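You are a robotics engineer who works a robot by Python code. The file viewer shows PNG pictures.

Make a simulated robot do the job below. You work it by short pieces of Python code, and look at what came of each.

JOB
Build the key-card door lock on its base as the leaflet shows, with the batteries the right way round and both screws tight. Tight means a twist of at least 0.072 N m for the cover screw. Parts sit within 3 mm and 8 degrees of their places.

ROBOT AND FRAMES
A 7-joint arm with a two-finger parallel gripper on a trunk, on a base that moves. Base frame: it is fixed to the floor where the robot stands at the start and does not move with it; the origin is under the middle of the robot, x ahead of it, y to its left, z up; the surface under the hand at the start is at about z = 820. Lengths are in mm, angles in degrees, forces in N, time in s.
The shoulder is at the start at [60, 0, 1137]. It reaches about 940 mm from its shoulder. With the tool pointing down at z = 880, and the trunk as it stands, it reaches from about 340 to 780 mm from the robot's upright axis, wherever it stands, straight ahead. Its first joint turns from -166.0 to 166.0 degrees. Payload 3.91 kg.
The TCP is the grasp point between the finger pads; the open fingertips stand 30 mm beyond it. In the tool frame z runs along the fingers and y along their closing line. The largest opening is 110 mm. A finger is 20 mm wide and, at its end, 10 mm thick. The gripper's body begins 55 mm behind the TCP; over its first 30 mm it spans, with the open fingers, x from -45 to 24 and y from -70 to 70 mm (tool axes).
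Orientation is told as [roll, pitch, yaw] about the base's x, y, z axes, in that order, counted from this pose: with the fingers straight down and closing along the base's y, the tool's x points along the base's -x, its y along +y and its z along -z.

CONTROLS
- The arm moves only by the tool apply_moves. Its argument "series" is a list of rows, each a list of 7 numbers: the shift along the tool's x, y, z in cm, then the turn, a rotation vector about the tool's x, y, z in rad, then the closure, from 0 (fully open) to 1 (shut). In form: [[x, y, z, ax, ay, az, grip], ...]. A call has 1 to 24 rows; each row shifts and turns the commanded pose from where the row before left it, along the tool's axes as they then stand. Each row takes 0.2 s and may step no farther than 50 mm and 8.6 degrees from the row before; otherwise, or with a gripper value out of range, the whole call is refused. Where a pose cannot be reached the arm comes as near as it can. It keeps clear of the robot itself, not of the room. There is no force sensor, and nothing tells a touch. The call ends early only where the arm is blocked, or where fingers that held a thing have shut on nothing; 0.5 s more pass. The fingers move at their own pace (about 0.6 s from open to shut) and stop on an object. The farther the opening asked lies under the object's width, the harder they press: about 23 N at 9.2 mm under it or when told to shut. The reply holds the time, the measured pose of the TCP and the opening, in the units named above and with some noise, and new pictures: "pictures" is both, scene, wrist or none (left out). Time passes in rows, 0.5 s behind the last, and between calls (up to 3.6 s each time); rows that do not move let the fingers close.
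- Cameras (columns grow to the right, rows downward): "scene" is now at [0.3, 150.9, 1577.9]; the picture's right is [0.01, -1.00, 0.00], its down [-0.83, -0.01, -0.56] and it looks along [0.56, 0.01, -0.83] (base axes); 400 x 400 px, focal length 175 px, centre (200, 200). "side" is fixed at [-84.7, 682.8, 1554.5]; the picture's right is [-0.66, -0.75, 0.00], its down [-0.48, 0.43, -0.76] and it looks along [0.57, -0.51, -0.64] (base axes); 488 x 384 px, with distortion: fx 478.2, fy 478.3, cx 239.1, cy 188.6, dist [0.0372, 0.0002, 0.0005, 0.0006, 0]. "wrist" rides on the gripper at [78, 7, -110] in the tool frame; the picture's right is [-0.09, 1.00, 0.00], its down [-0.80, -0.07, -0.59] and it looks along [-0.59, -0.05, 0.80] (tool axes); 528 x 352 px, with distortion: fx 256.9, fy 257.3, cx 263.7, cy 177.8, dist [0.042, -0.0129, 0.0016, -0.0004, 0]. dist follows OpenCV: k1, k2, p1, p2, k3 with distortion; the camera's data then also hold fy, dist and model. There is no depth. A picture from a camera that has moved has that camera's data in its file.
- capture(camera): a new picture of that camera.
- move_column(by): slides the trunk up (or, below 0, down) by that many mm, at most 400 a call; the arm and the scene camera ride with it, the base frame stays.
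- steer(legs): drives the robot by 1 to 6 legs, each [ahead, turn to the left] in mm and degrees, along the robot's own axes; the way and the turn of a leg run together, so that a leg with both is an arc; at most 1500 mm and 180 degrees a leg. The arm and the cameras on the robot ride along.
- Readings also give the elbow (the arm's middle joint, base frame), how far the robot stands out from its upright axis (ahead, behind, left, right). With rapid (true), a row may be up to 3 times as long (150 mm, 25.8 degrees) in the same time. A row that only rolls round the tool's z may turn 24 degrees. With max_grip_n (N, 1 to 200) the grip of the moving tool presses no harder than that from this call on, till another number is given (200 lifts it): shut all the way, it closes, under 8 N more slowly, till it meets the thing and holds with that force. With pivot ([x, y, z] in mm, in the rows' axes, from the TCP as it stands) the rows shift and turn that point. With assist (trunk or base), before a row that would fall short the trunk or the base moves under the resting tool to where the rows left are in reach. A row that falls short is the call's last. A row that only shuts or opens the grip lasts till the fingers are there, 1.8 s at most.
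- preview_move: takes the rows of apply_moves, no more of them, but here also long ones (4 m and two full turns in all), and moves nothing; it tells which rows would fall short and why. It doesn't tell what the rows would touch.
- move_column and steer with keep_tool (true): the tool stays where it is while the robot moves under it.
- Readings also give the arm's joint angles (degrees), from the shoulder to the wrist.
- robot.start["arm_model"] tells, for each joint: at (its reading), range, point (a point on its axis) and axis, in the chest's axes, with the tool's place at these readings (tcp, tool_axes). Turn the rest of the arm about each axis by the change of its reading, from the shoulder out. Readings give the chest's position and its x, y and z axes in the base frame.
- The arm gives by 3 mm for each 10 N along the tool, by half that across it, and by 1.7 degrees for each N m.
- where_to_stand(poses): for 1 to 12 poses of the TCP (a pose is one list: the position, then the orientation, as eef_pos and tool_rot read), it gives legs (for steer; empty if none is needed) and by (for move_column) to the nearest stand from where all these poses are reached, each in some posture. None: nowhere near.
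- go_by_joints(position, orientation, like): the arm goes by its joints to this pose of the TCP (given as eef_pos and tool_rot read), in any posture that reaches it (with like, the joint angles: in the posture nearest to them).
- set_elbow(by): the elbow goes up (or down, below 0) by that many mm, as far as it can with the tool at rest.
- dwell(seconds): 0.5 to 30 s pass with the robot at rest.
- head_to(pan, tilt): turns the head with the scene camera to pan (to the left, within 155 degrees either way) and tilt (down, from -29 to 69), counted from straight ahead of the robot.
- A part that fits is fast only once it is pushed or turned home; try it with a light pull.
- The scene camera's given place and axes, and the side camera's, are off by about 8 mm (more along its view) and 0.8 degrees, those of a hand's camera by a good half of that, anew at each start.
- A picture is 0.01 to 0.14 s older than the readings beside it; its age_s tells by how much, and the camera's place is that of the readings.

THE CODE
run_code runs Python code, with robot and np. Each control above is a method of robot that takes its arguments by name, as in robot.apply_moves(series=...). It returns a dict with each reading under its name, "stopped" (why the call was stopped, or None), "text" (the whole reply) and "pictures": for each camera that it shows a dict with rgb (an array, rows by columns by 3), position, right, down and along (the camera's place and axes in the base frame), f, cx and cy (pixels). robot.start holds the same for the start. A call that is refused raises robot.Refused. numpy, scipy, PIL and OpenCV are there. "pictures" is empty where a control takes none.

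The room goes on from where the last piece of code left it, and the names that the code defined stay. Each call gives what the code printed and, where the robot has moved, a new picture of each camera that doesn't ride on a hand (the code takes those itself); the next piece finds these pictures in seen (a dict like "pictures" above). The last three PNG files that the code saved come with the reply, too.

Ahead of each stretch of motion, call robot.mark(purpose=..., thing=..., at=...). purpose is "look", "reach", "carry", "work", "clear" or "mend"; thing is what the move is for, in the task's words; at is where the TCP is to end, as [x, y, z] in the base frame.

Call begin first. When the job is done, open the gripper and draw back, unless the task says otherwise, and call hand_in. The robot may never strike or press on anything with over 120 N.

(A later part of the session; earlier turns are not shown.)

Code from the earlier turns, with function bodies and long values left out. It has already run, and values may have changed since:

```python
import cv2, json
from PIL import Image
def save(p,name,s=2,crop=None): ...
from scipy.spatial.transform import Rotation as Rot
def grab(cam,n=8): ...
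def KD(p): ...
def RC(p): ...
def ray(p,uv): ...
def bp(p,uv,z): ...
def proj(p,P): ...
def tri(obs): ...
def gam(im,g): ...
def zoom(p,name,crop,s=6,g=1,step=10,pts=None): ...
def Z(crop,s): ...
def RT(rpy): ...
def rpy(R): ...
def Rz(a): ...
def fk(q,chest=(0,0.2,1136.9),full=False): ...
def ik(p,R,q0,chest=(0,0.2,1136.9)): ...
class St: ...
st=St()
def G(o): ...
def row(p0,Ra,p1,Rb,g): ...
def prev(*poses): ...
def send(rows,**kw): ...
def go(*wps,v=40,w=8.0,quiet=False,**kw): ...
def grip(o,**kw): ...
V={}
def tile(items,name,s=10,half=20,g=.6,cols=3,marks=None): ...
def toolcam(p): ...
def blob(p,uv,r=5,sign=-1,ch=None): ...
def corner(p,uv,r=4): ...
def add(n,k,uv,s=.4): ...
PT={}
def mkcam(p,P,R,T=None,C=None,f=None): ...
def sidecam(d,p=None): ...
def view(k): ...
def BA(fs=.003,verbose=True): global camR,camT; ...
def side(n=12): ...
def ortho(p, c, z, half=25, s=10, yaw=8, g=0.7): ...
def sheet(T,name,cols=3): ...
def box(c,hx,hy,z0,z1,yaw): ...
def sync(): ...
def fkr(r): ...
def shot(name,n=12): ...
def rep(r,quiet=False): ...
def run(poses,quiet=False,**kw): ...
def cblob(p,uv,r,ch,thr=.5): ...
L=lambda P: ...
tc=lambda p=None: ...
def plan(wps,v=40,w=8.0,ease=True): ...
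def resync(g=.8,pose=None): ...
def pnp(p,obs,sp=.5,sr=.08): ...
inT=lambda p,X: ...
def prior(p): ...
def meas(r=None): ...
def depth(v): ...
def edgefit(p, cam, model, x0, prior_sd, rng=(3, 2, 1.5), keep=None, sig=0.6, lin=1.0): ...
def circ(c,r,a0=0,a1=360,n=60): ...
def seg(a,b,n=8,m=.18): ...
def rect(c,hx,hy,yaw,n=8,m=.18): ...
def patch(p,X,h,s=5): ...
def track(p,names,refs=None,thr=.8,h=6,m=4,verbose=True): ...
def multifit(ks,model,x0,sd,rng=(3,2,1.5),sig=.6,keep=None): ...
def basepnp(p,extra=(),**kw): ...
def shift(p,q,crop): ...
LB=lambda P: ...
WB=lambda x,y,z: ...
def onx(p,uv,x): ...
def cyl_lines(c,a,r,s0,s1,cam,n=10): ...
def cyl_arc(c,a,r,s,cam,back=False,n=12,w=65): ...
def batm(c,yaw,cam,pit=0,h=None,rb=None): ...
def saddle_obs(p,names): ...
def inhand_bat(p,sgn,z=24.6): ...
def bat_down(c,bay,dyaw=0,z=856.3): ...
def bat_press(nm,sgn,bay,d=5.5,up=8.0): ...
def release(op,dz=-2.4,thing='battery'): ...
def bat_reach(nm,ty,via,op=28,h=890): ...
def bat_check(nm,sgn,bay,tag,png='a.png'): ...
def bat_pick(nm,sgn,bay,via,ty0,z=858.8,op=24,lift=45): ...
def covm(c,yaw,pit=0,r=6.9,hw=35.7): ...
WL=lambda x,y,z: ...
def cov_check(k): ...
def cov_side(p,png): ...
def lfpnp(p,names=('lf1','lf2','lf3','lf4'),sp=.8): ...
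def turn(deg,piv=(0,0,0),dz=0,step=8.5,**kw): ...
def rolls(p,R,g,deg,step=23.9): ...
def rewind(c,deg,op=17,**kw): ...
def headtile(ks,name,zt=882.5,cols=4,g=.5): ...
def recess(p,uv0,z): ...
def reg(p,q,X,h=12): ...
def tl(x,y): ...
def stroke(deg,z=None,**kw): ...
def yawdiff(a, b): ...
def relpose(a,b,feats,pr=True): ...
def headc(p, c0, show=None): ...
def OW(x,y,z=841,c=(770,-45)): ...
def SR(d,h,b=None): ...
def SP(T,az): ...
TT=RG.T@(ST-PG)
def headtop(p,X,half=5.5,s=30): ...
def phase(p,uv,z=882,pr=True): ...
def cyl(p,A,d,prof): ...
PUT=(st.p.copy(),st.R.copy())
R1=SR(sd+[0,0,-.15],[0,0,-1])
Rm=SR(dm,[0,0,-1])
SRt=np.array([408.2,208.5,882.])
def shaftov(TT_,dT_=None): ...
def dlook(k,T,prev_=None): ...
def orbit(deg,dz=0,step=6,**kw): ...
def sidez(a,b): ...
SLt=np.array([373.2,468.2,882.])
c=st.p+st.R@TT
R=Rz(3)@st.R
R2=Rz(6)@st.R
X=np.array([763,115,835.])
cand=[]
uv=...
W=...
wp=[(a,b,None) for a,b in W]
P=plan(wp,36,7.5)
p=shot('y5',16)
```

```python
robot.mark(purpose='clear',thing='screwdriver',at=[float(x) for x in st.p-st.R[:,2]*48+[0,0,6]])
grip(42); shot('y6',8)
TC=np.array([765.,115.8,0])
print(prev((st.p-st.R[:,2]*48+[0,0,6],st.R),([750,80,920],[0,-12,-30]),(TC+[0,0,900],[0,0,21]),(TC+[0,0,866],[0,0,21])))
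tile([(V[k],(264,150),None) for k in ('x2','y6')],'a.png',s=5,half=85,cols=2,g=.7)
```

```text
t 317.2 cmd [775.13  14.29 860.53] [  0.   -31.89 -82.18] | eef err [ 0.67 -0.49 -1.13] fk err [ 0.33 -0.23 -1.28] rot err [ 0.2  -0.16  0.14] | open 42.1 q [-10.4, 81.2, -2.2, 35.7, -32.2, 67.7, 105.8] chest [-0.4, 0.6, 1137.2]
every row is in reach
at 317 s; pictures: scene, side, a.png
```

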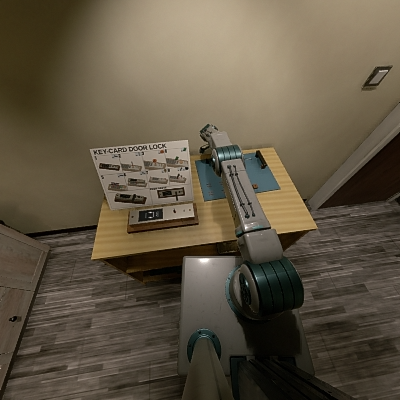

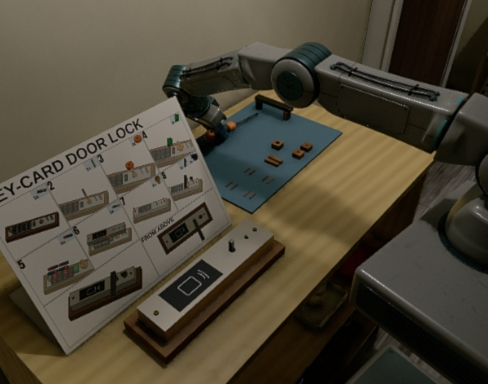

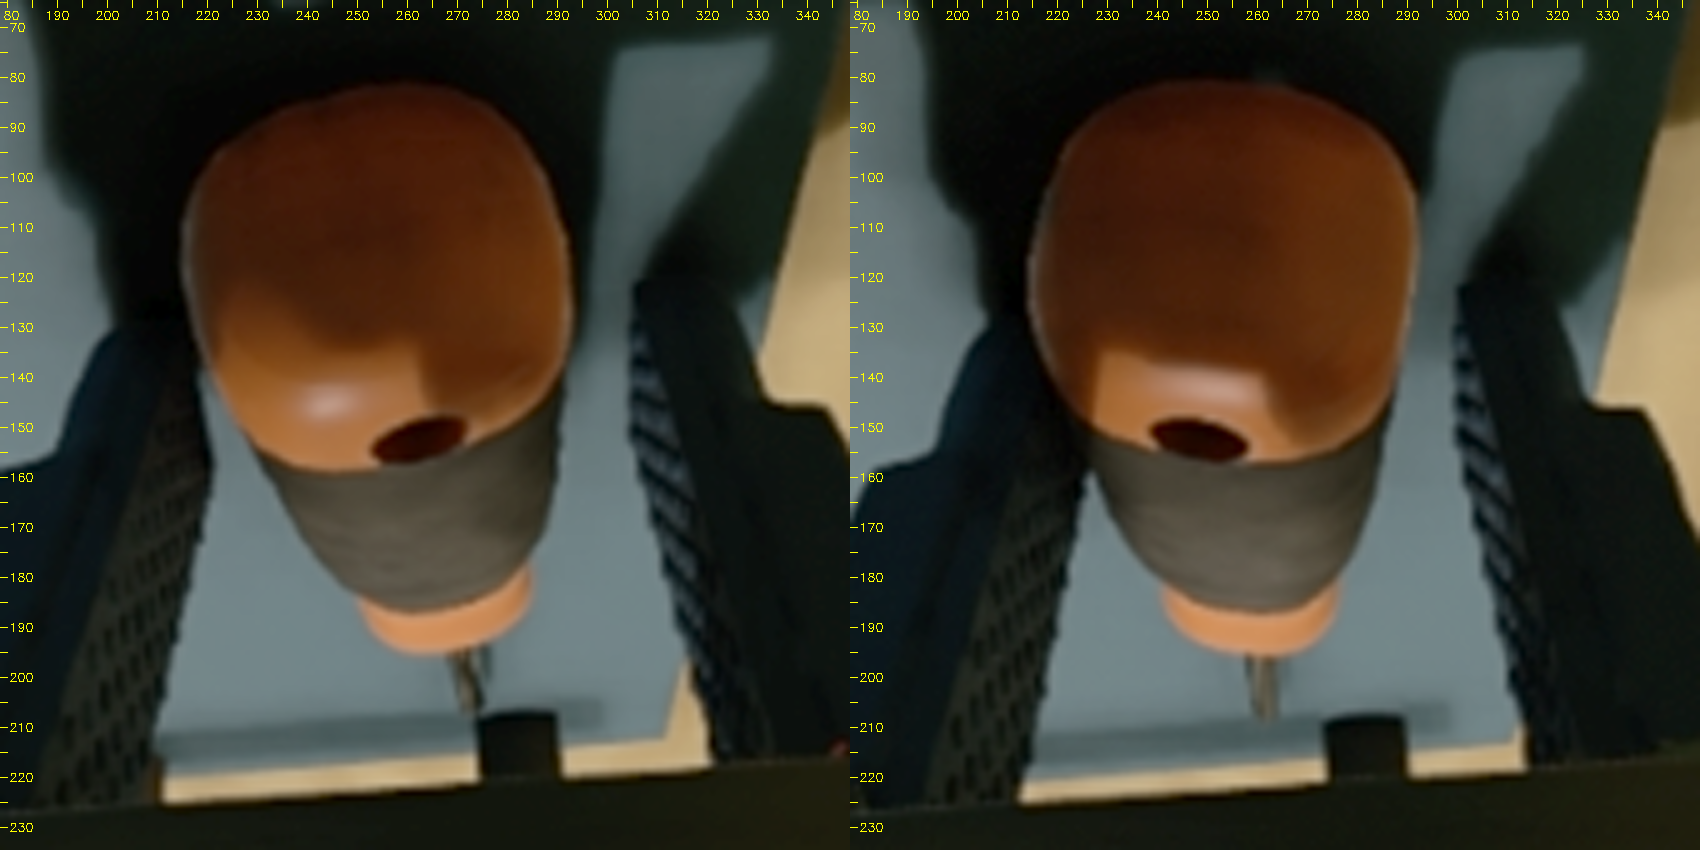

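```python
shot('y7',1); shot('y8',8); print(robot.capture(camera='wrist')['text'])
tile([(V[k],(264,150),None) for k in ('y6','y7','y8')],'a.png',s=4,half=75,cols=3,g=.6)
for k in ('x2','y8'):
    p=V[k]; print(k,[ (p['R'].T@(bp(p,uv,z)-p['P'])).round(1) for uv,z in ([((253.7,120),845),((267,184),841),((272.5,207),836)] if k=='x2' else [((253.5,118),845),((258,184),841),((262,208),836)])])
```

```text
taken
x2 [array([25.3, -0.8,  1.7]), array([-51.8,  -0.6,  54.7]), array([-125.6,    0.3,  106.8])]
y8 [array([26.8, -0.7,  0.4]), array([-48.8,  -7.2,  51.8]), array([-122.5,  -11.1,  103.2])]
at 317 s; pictures: a.png
```

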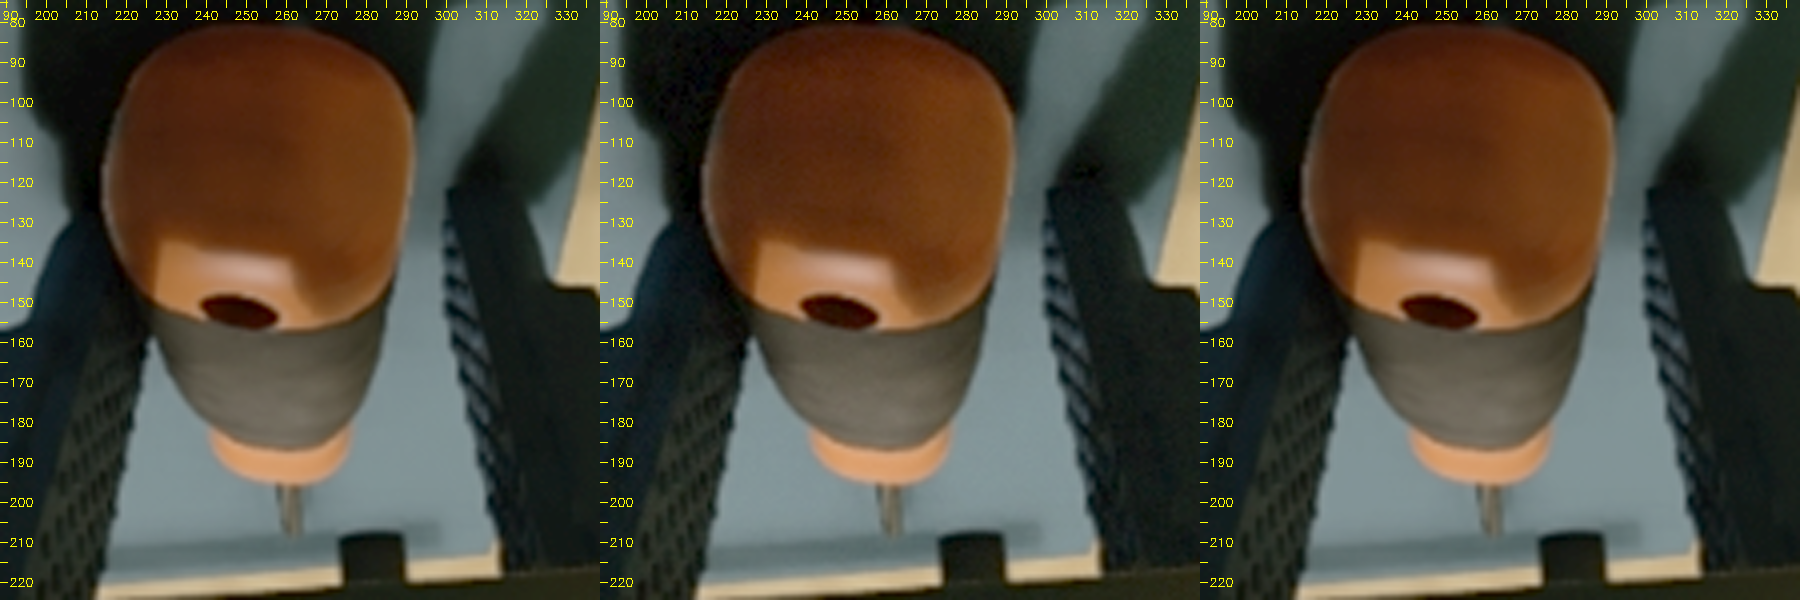

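```python
go((st.p-st.R[:,2]*46+[0,0,6],None,54,18))
shot('y9',12)
tile([(V[k],(264,130),None) for k in ('x1','y9')],'a.png',s=4,half=100,cols=2,g=.6)
```

```text
t 318.5 cmd [771.82  38.36 905.59] [  0.   -31.89 -82.18] | eef err [-0.12 -0.36  0.91] fk err [ 0.01 -0.66  0.75] rot err [ 0.21 -0.18  0.06] | open 54.2 q [-12.4, 76.0, -2.3, 38.7, -31.4, 70.5, 106.1] chest [-0.5, 0.6, 1137.1]
at 318 s; pictures: scene, side, a.png
```

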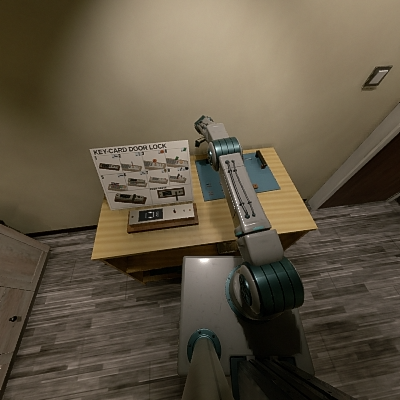

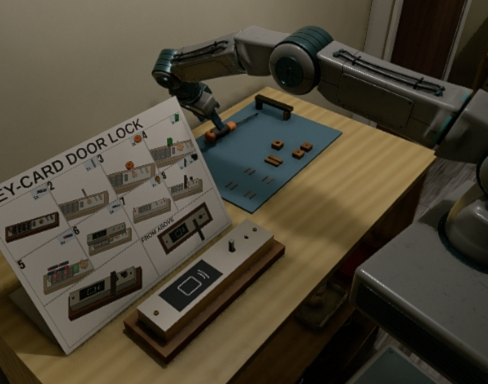

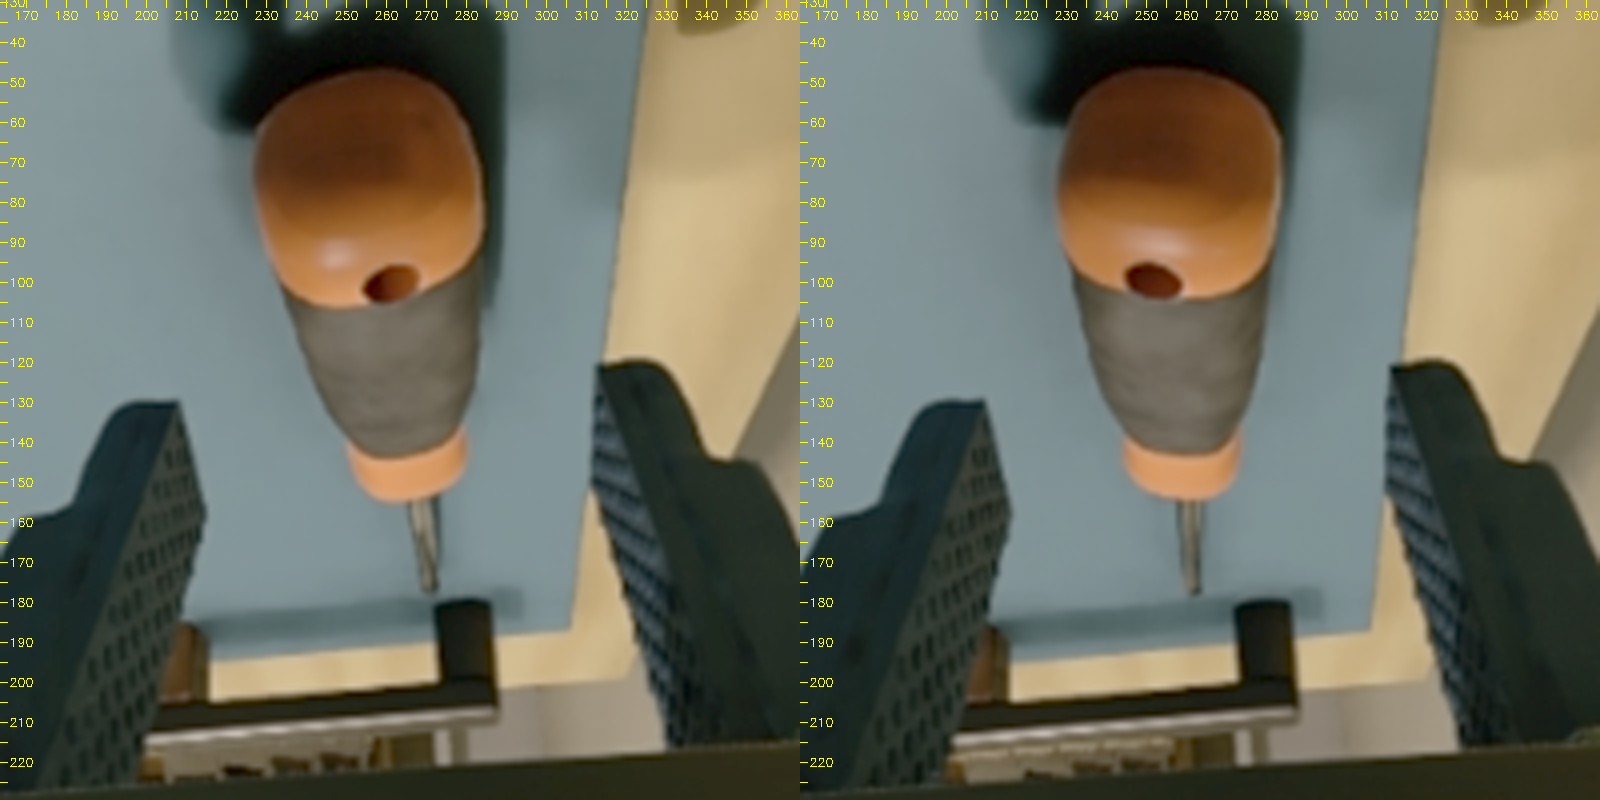

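```python
robot.mark(purpose='reach',thing='thumb-turn',at=[765.,115.8,867.])
go(([760,78,912],[0,-12,-30],30),(TC+[0,0,892],[0,0,21],30))
p=shot('k0',16)
tile([(p,proj(p,TC+[0,0,840]),None)],'a.png',s=10,half=40,cols=1,g=.45)
sheet([ortho(p,TC,z,22,12,21,.45) for z in (826.5,834,848)],'b.png',3)
```

```text
t 322.0 cmd [765.  115.8 892. ] [ 0.  0. 21.] | eef err [ 0.5 -0.6 -0.2] fk err [ 0.82 -1.46 -1.3 ] rot err [-0.2  -0.04 -0.1 ] | open 30.0 q [0.0, 78.0, 31.9, 37.2, -33.5, 70.4, -1.0] chest [0.4, -0.6, 1135.9]
at 322 s; pictures: scene, side, a.png, b.png
```

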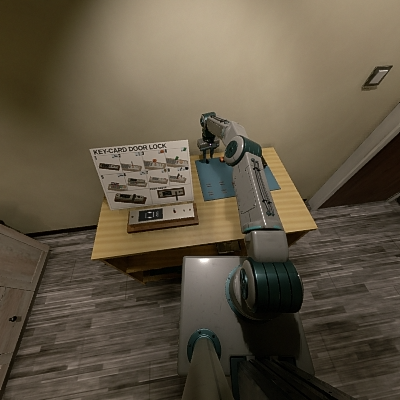

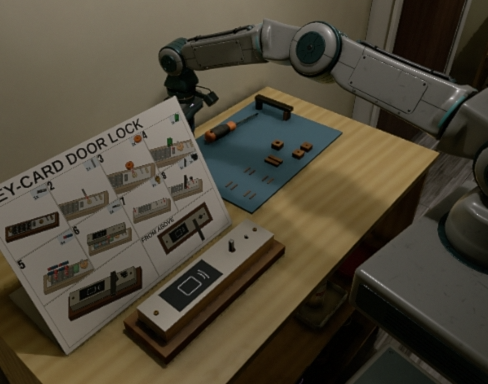

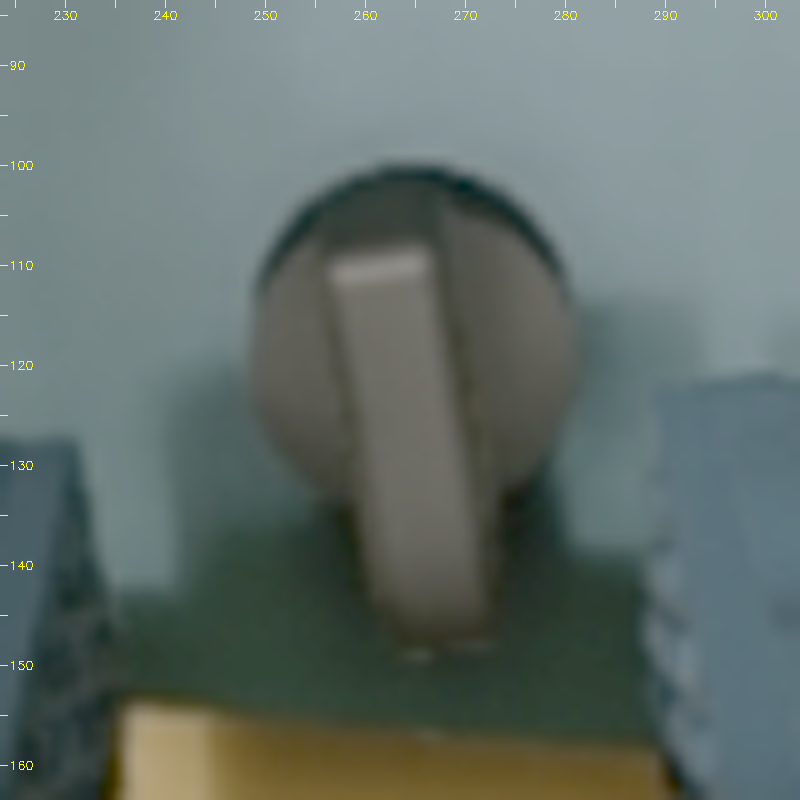

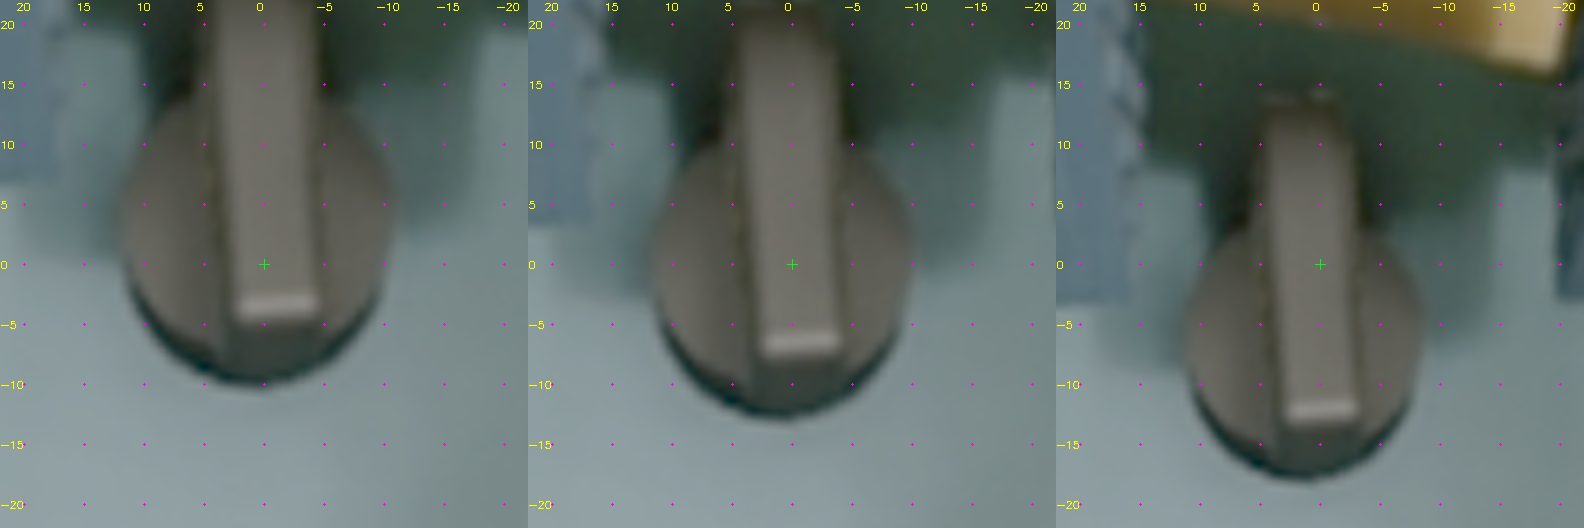

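```python
TC2=TC+Rz(21)@np.array([0.6,0.65,0]); print(TC2)
resync(.8,(p['P'],p['R']))
go((TC2+[0,0,864.2],[0,0,23.7],17,14))
p=shot('k1',16); print(p['P']-TC2)
sheet([ortho(p,p['P'],z,22,12,rpy(p['R'])[2],.45) for z in (826.5,833,848)],'b.png',3)
```

```text
[765.33 116.62   0.  ]
t 323.0 cmd [765.33 116.62 864.2 ] [ 0.   0.  23.7] | eef err [0.47 1.18 1.8 ] fk err [ 0.79 -0.18  1.23] rot err [ 0.21 -0.02  0.02] | open 17.1 q [-0.5, 80.9, 31.9, 35.2, -33.7, 69.2, -4.3] chest [-0.1, -0.6, 1136.0]
[  0.36   0.41 865.79]
at 323 s; pictures: scene, side, b.png
```

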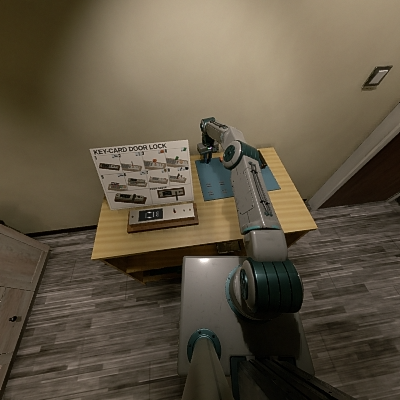

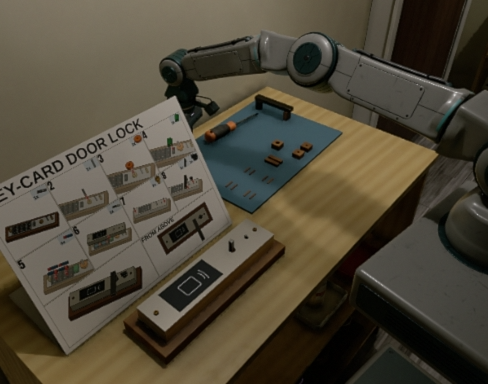

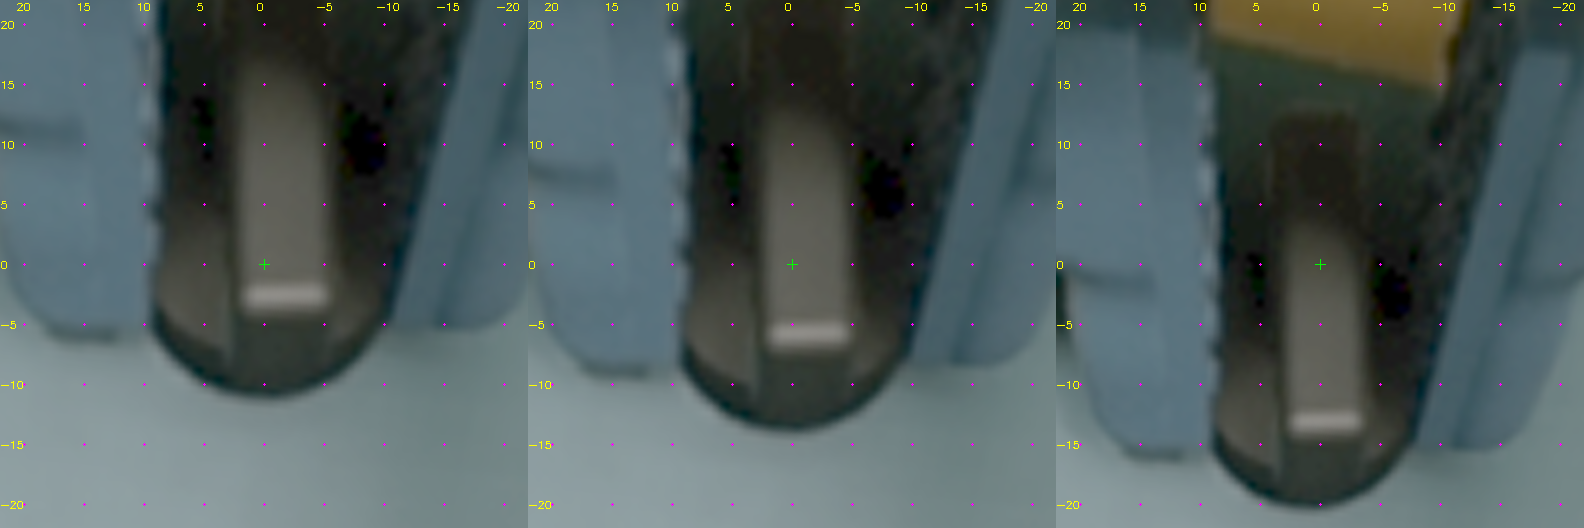

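```python
run([(st.p+[0,0,-1.2],st.R,st.g),(st.p+[0,0,-1.2],st.R,1.)]); p=shot('k2',16); print(p['P'])
ZB=p['P'][2]-826.5; PIN=WB(0.2,-43.3,882.7); print(PIN,PT['pin'],ZB)
robot.mark(purpose='carry',thing='thumb-turn',at=[float(PIN[0]),float(PIN[1]),877.8+ZB])
go((st.p+[-2,-1,22],None,None,16),([700,75,925],[0,0,36]),([490,125,950],[0,0,76]),([420,205,945],[0,0,96]),([PIN[0],PIN[1],893+ZB],[0,0,98],None,20),v=36)
p=shot('k3',24)
zoom(p,'a.png',(100,0,430,230),4,.55,20,pts=[proj(p,PIN),proj(p,SRt),proj(p,WB(0,0,902.5))])
tile([(V[k],(261,138)) for k in ('k2','k3')],'b.png',s=8,half=40,cols=2,g=.45)
phase(p,proj(p,SRt)); tile([(p,proj(p,SRt))],'c.png',s=16,half=14,cols=1,g=.7)
```

```text
t 323.6 cmd [765.33 116.62 863.  ] [ 0.   0.  23.7] | eef err [0.67 0.88 3.3 ] fk err [0.25 0.15 1.94] rot err [0.21 0.02 0.15] | open 7.0 q [-0.5, 80.9, 31.9, 35.3, -33.7, 69.2, -4.3] chest [-0.1, -0.6, 1136.0]
[765.5  117.02 865.66]
[404.6  236.13 882.7 ] [404.66 236.17 882.71] 39.162566987179844
t 327.8 cmd [404.6  236.13 932.16] [ 0.  0. 98.] | eef err [-0.7   0.77  0.54] fk err [ 0.14  0.16 -0.27] rot err [ 0.08  0.01 -0.  ] | open 7.0 q [4.6, 43.6, 48.2, 122.6, -54.8, 38.9, -15.8] chest [0.3, -0.1, 1137.4]
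bright arms at 18.2 amp 3.9 mean 44.0 centre [407.8 207.9 882. ]
at 328 s; pictures: scene, side, a.png, b.png, c.png
```

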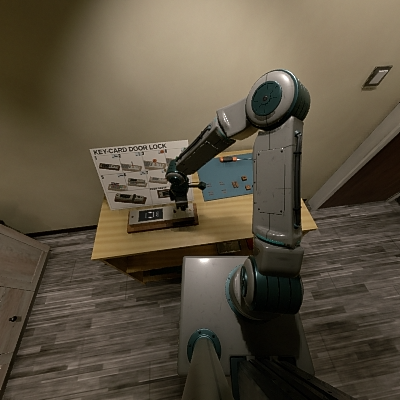

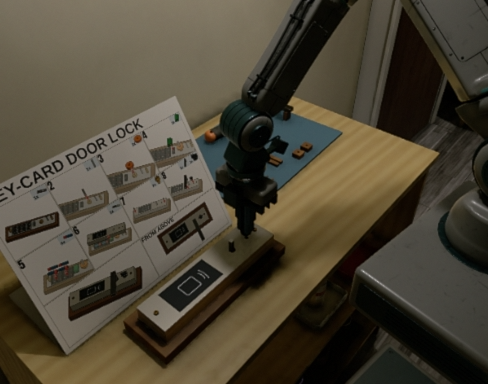

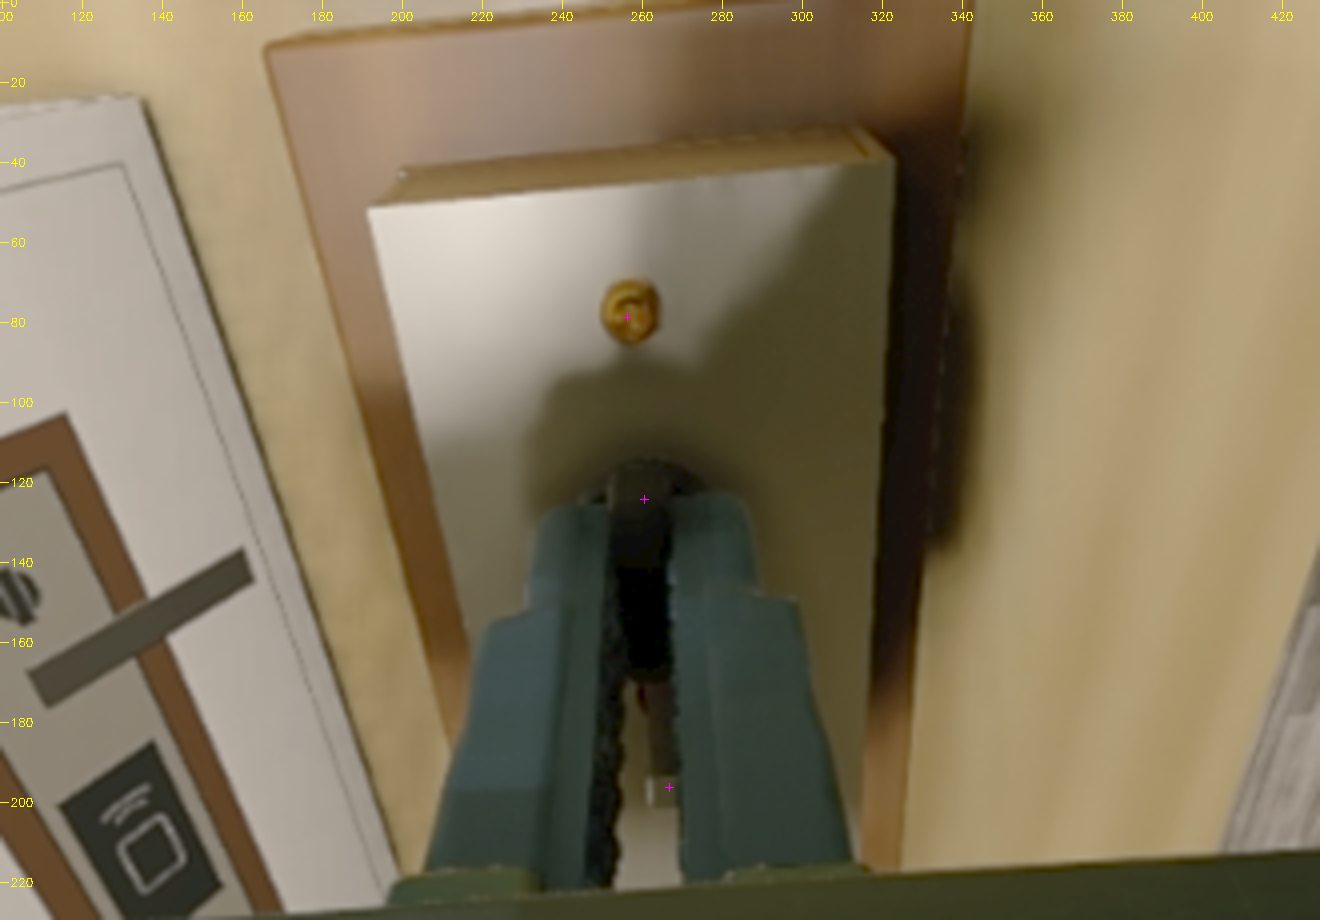

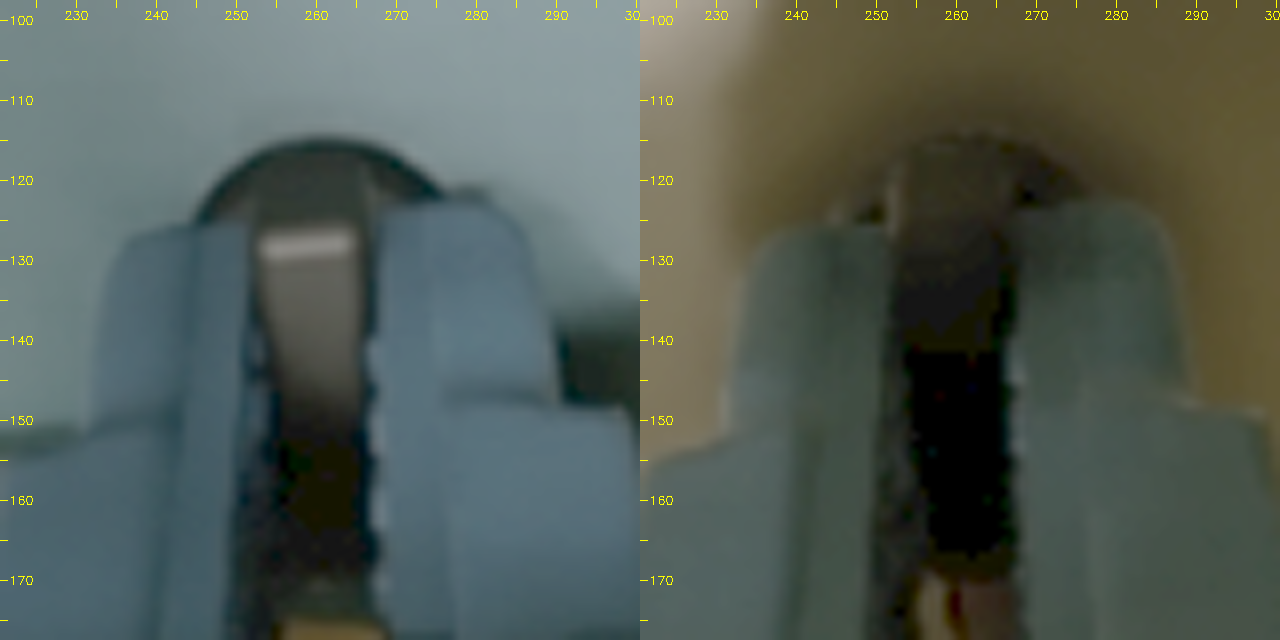

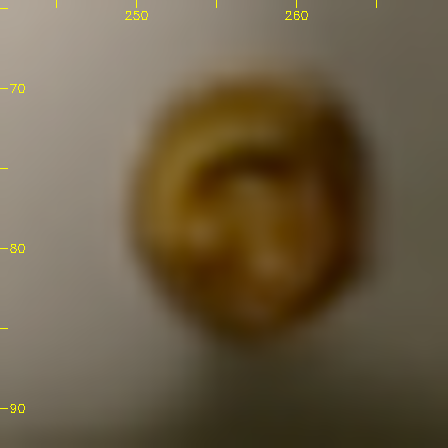

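```python
def coverfit(p,ys=(-92,-30),x0=(0,35.5,-102,0),sides=(1,-1),xs=(-30,30)):
    def model(x):
        R=Rz(8+x[3]); O_=WB(0,-70,877.8); f=lambda a,b:O_+R@np.array([a,b+70,0.])
        return [seg(f(x[0]+s*x[1],ys[0]),f(x[0]+s*x[1],ys[1]),20,0) for s in sides]+[seg(f(xs[0],x[2]),f(xs[1],x[2]),20,0)]
    x,E,r=edgefit(p,p,model,x0,np.array([5,5,5,2.]),(4,2,1.5)); return x,E,r
p=V['k3']; print([LB(bp(p,uv,877.8)) for uv in [(191.5,51.5),(323.5,39.3)]])
x,E,r=coverfit(p,(-92,-50),(0,37,-99,0)); print('k3',x,r)
x2,E2,r=coverfit(V['u8'],(-95,-80),(0,37,-99,0),xs=(14,33)); print('u8',x2,r)
x3,E3,r=coverfit(V['v4'],(-95,-80),(0,37,-99,0),xs=(14,33)); print('v4',x3,r)
tile([(p,(257,78),[proj(p,WB(0,-71.4,882))],[proj(p,circ(WB(0,-71.4,882),4.3)),proj(p,circ(WB(0,-71.4,877.8),4.3))]),(p,(265,190),None,[proj(p,l) for l in box(WB(0,0,902.5),4,4,902.5,902.5,8)[:1]]),(V['u8'],(212,133),[proj(V['u8'],PIN)],[proj(V['u8'],circ(PIN,2.5))]),(V['v4'],(211,134),[proj(V['v4'],PIN)],[proj(V['v4'],circ(PIN,2.5))])],'a.png',s=16,half=14,cols=4,g=.55)
def discfit(p,z): 
    x,E,r=edgefit(p,tc(),lambda x:[circ([x[0],x[1],z],10.9,-62,55,30)],(0,0),np.array([3,3.]),(2.5,1.5,1.2),lin=.6); return x,r
print('disc in tool',discfit(V['k2'],ZB),discfit(V['k3'],ZB))
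p=V['k0']; print(edgefit(p,p,lambda x:[circ([x[0],x[1],826.5],x[2],201-80,201+80,40)],(TC2[0],TC2[1],10.9),np.array([3,3.,2]))[::2])
```

```text
[array([ 34.15, -87.37, 877.8 ]), array([-37.87, -86.89, 877.8 ])]
k3 [ -1.63  36.09 -99.    -0.25] 0.09526925341638522
u8 [  0.54  36.97 -98.26  -0.37] 0.11388933592449522
v4 [  -1.16   35.86 -100.26    0.64] 0.09419797780856698
disc in tool (array([0.66, 0.01]), np.float64(0.09355033374137951)) (array([0.91, 0.14]), np.float64(0.11054932587980214))
(array([765.3 , 116.71,  11.02]), np.float64(0.09179096313083926))
at 328 s; pictures: a.png
```

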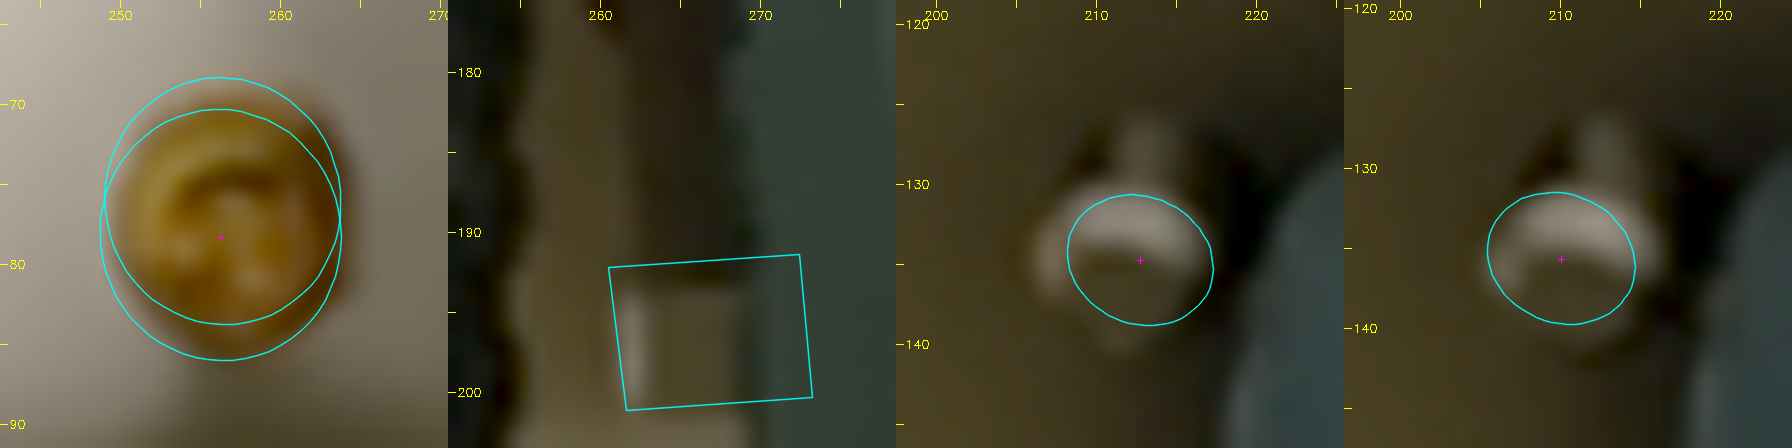

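```python
p=V['k3']; tgt=WB(-0.6,-41.75,0); dl=(tgt-p['P'])*[1,1,0]; print(LB(p['P']),dl)
q=st.p+dl; q[2]=st.p[2]-(p['P'][2]-(884.0+ZB))
go((q,None,None,5)); p=shot('k4',24)
fk3=[((168,12),7,839),((193,51),7,877.8),((321,39),7,877.8),((257,77),10,881),((134,26),8,826),((129,42),6,830),((115,105),8,860),((158,141),8,835),((110,170),8,865),((137,188),8,850),((264,197),5,902.5),((100,148),10,870)]
d,c=relpose(V['k3'],p,fk3); Pn=V['k3']['P']+d[:3]; Rn=Rot.from_rotvec(np.radians(d[3:])).as_matrix()@V['k3']['R']; print('disc centre local',LB(Pn+Rn@[0.65,0.05,ZB]),'want -0.6,-42.4')
```

```text
[ -0.22 -42.7  932.13] [-0.51  0.88 -0.  ]
t 328.7 cmd [404.09 237.02 923.2 ] [ 0.  0. 98.] | eef err [-1.39  1.88 -1.7 ] fk err [ 0.09  0.68 -0.6 ] rot err [ 0.15 -0.01  0.03] | open 7.0 q [3.5, 44.5, 46.9, 122.6, -56.2, 37.8, -14.6] chest [0.4, -0.1, 1137.4]
d [-0.78  0.93 -9.7  -0.06 -0.12  0.03] in tool [-1.02  0.64  9.7 ]
[[-6.01 -0.46  0.17  0.08]
 [-5.41  2.14 -0.04 -0.25]
 [ 2.59  1.2  -0.09  0.15]
 [-1.68  3.94  0.2  -0.51]
 [-6.83  0.22 -0.06  0.07]
 [-6.98  0.92 -0.09  0.1 ]
 [-7.65  3.78 -0.44  0.22]
 [-4.48  4.49 -0.21  0.11]
 [-7.87  6.75  0.53 -0.55]
 [-5.55  6.43  0.2  -0.36]
 [-1.26  8.42  0.23  0.5 ]
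 [-8.4   6.05 -0.11 -0.28]]
disc centre local [ -0.83 -42.31 883.27] want -0.6,-42.4
at 329 s; pictures: scene, side
```

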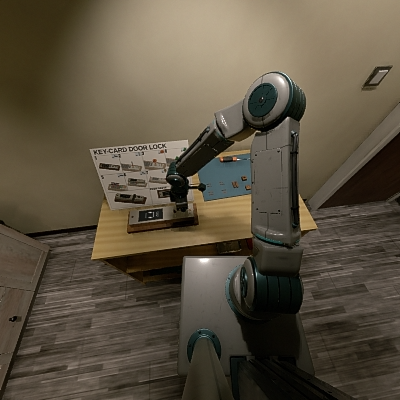

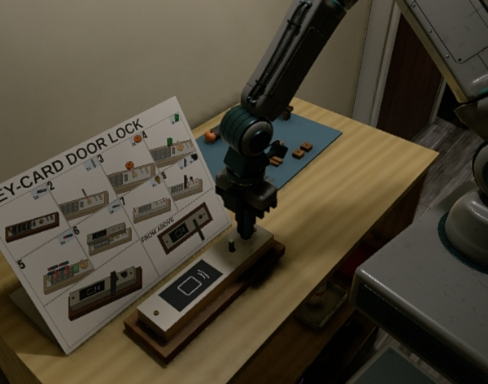

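```python
robot.mark(purpose='work',thing='thumb-turn',at=[float(PIN[0]),float(PIN[1]),877.8+ZB])
go((st.p+[0.1,0,-6.5],None,None,3.3)); p=shot('k5',24)
fk4=[((int(round(u+s[0])),int(round(v+s[1]))),h,z) for ((u,v),h,z),s in zip(fk3,[shift(V['k3'],V['k4'],(u-h,max(v-h,0),u+h,v+h)) for (u,v),h,z in fk3])]
def tt(k):
    d,c=relpose(V['k4'],V[k],fk4,False); P_=Pn+d[:3]; R_=Rot.from_rotvec(np.radians(d[3:])).as_matrix()@Rn; print(k,'d',d,'disc bottom local',LB(P_+R_@[0.65,0.05,ZB]),'disc in tool',discfit(V[k],ZB)[0])
tt('k5'); tile([(V[k],(261,138)) for k in ('k4','k5')],'b.png',s=8,half=40,cols=2,g=.45)
```

```text
t 329.6 cmd [404.19 237.02 916.7 ] [ 0.  0. 98.] | eef err [0.51 0.98 1.1 ] fk err [-0.04  0.27  0.89] rot err [0.1  0.01 0.  ] | open 7.0 q [2.9, 45.0, 46.1, 122.5, -56.8, 37.4, -14.1] chest [0.2, -0.3, 1137.4]
k5 d [ 0.08  0.17 -4.29 -0.14  0.02 -0.01] disc bottom local [ -0.76 -42.25 878.98] disc in tool [1.04 0.1 ]
at 330 s; pictures: scene, side, b.png
```

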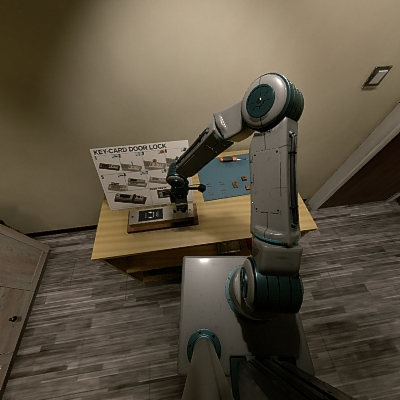

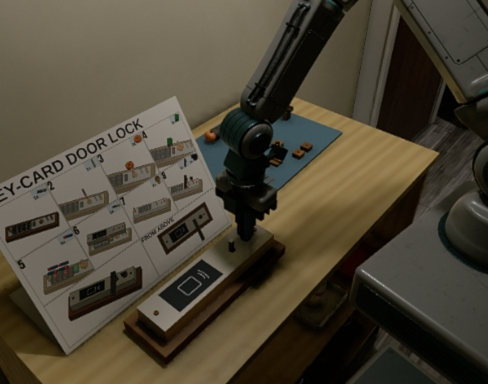

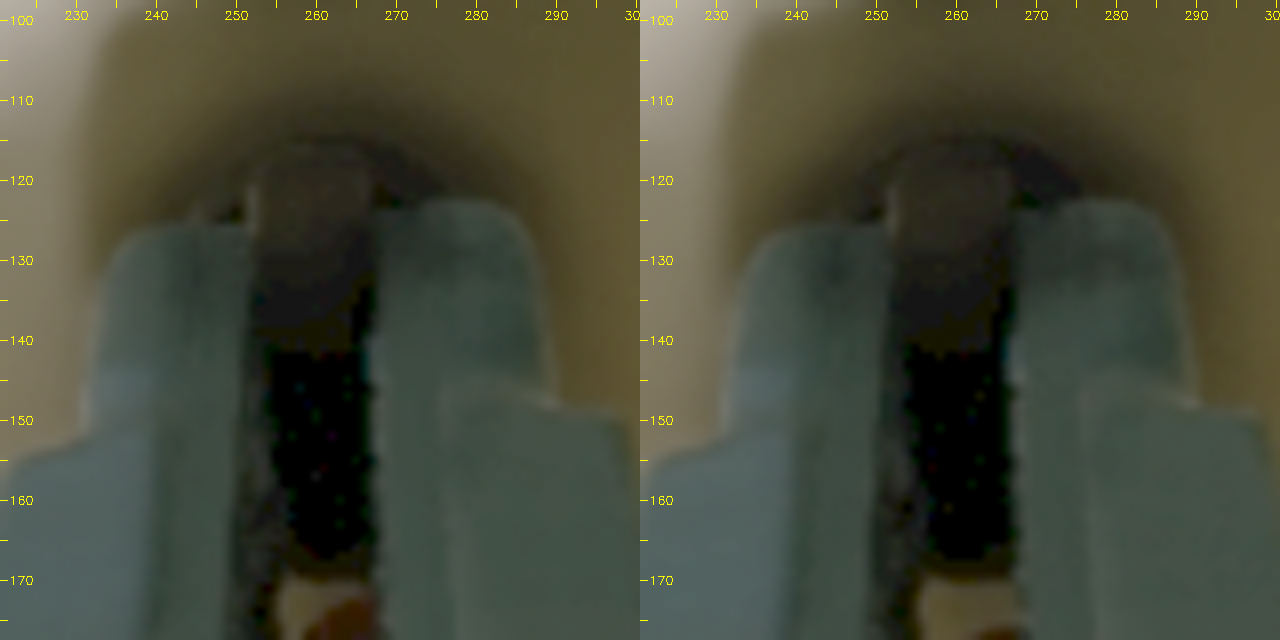

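```python
go((st.p+[0,0,-4.7],None,None,2.4)); shot('k6',24); tt('k6')
go((st.p+[0,0,8.3],None,None,4.2)); shot('k7',24); tt('k7')
tile([(V[k],(261,138)) for k in ('k5','k6','k7')],'b.png',s=7,half=40,cols=3,g=.45)
```

```text
t 330.5 cmd [404.19 237.02 912.  ] [ 0.  0. 98.] | eef err [-1.29  0.48  5.  ] fk err [ 0.44 -0.43  4.22] rot err [-0.12 -0.1   0.  ] | open 7.0 q [2.6, 45.1, 45.8, 122.4, -57.0, 37.5, -13.9] chest [0.2, -0.8, 1137.0]
k6 d [ 0.35 -0.02 -5.38 -0.29 -0.13 -0.03] disc bottom local [ -0.43 -42.59 877.89] disc in tool [1.07 0.03]
t 331.7 cmd [404.19 237.02 920.3 ] [ 0.  0. 98.] | eef err [0.41 1.38 0.5 ] fk err [ 0.8  -0.12 -0.64] rot err [ 0.12 -0.03  0.07] | open 7.0 q [3.2, 44.7, 46.4, 122.5, -56.3, 37.6, -14.6] chest [0.7, -0.4, 1136.8]
k7 d [ 0.24  0.01 -1.69 -0.1  -0.05  0.01] disc bottom local [ -0.57 -42.41 881.58] disc in tool [ 1.13 -0.05]
at 332 s; pictures: scene, side, b.png
```

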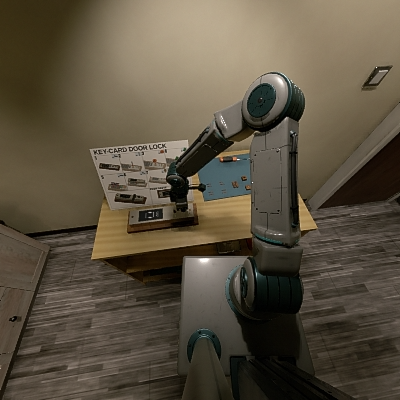

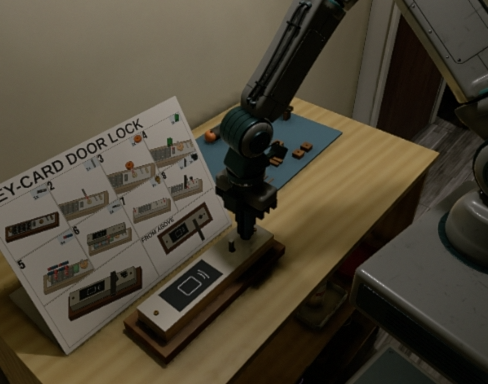

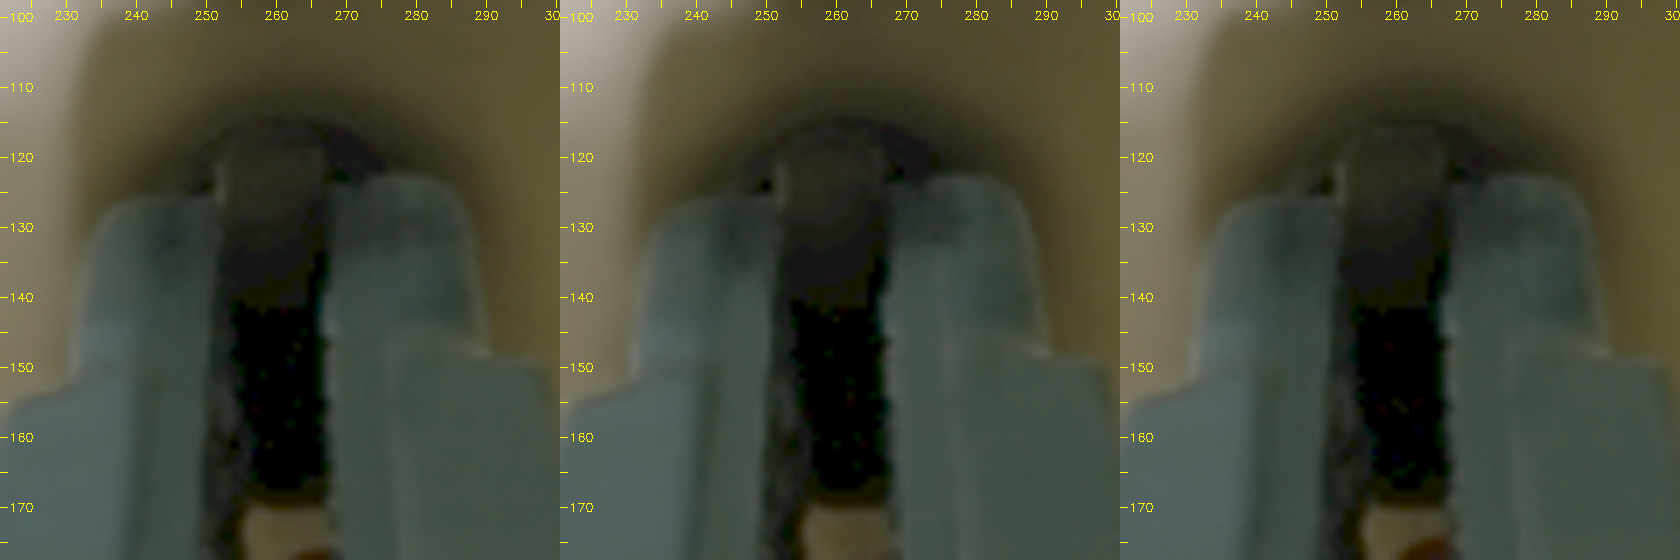

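```python
def leaf(p,y0=122,y1=560,s0=0,s1=301,sc=3.5):
    ys=y1-(np.arange(int((y1-y0)*sc))+.5)/sc; ss=s1-(np.arange(int((s1-s0)*sc))+.5)/sc; S_,Y=np.meshgrid(ss,ys,indexing='ij'); u=np.array([147,263])/np.hypot(147,263)
    P=np.stack([518+S_*u[0],Y,822+S_*u[1]],-1).reshape(-1,3)@Rz(8).T; uv=proj(p,P).reshape(len(ss),len(ys),2).astype(np.float32)
    return cv2.remap(gam(p['rgb'],.7),uv[...,0],uv[...,1],cv2.INTER_CUBIC)
Image.fromarray(leaf(V['S4'])).save('a.png')
X=Rz(8)@np.array([518+135*.488,180,822+135*.873]); cand=[]
for k,p in V.items():
    if p['rgb'].shape[1]!=528: continue
    uv=proj(p,X); d=(X-p['position'])@p['along']
    if d>0 and 20<uv[0]<508 and 15<uv[1]<225-uv[0]*.066 and abs(uv[0]-262)>70: cand.append((round(d),k,uv.round()))
cand.sort(key=lambda c:c[0]); print(cand[:14])
sheet([leaf(V[k],122,345,85,185,3.5) for d,k,uv in cand[:7]]+[leaf(V['w5'],122,345,85,185,3.5)],'b.png',2)
S=V['Sk7']=side(24); tile([(S,proj(S,PIN))],'c.png',s=12,half=30,cols=1,g=.5)
```

```text
[(219, 'w5', array([387., 145.])), (243, 'x8', array([426., 139.])), (266, 'x9', array([413., 159.]))]
at 332 s; pictures: a.png, b.png, c.png
```

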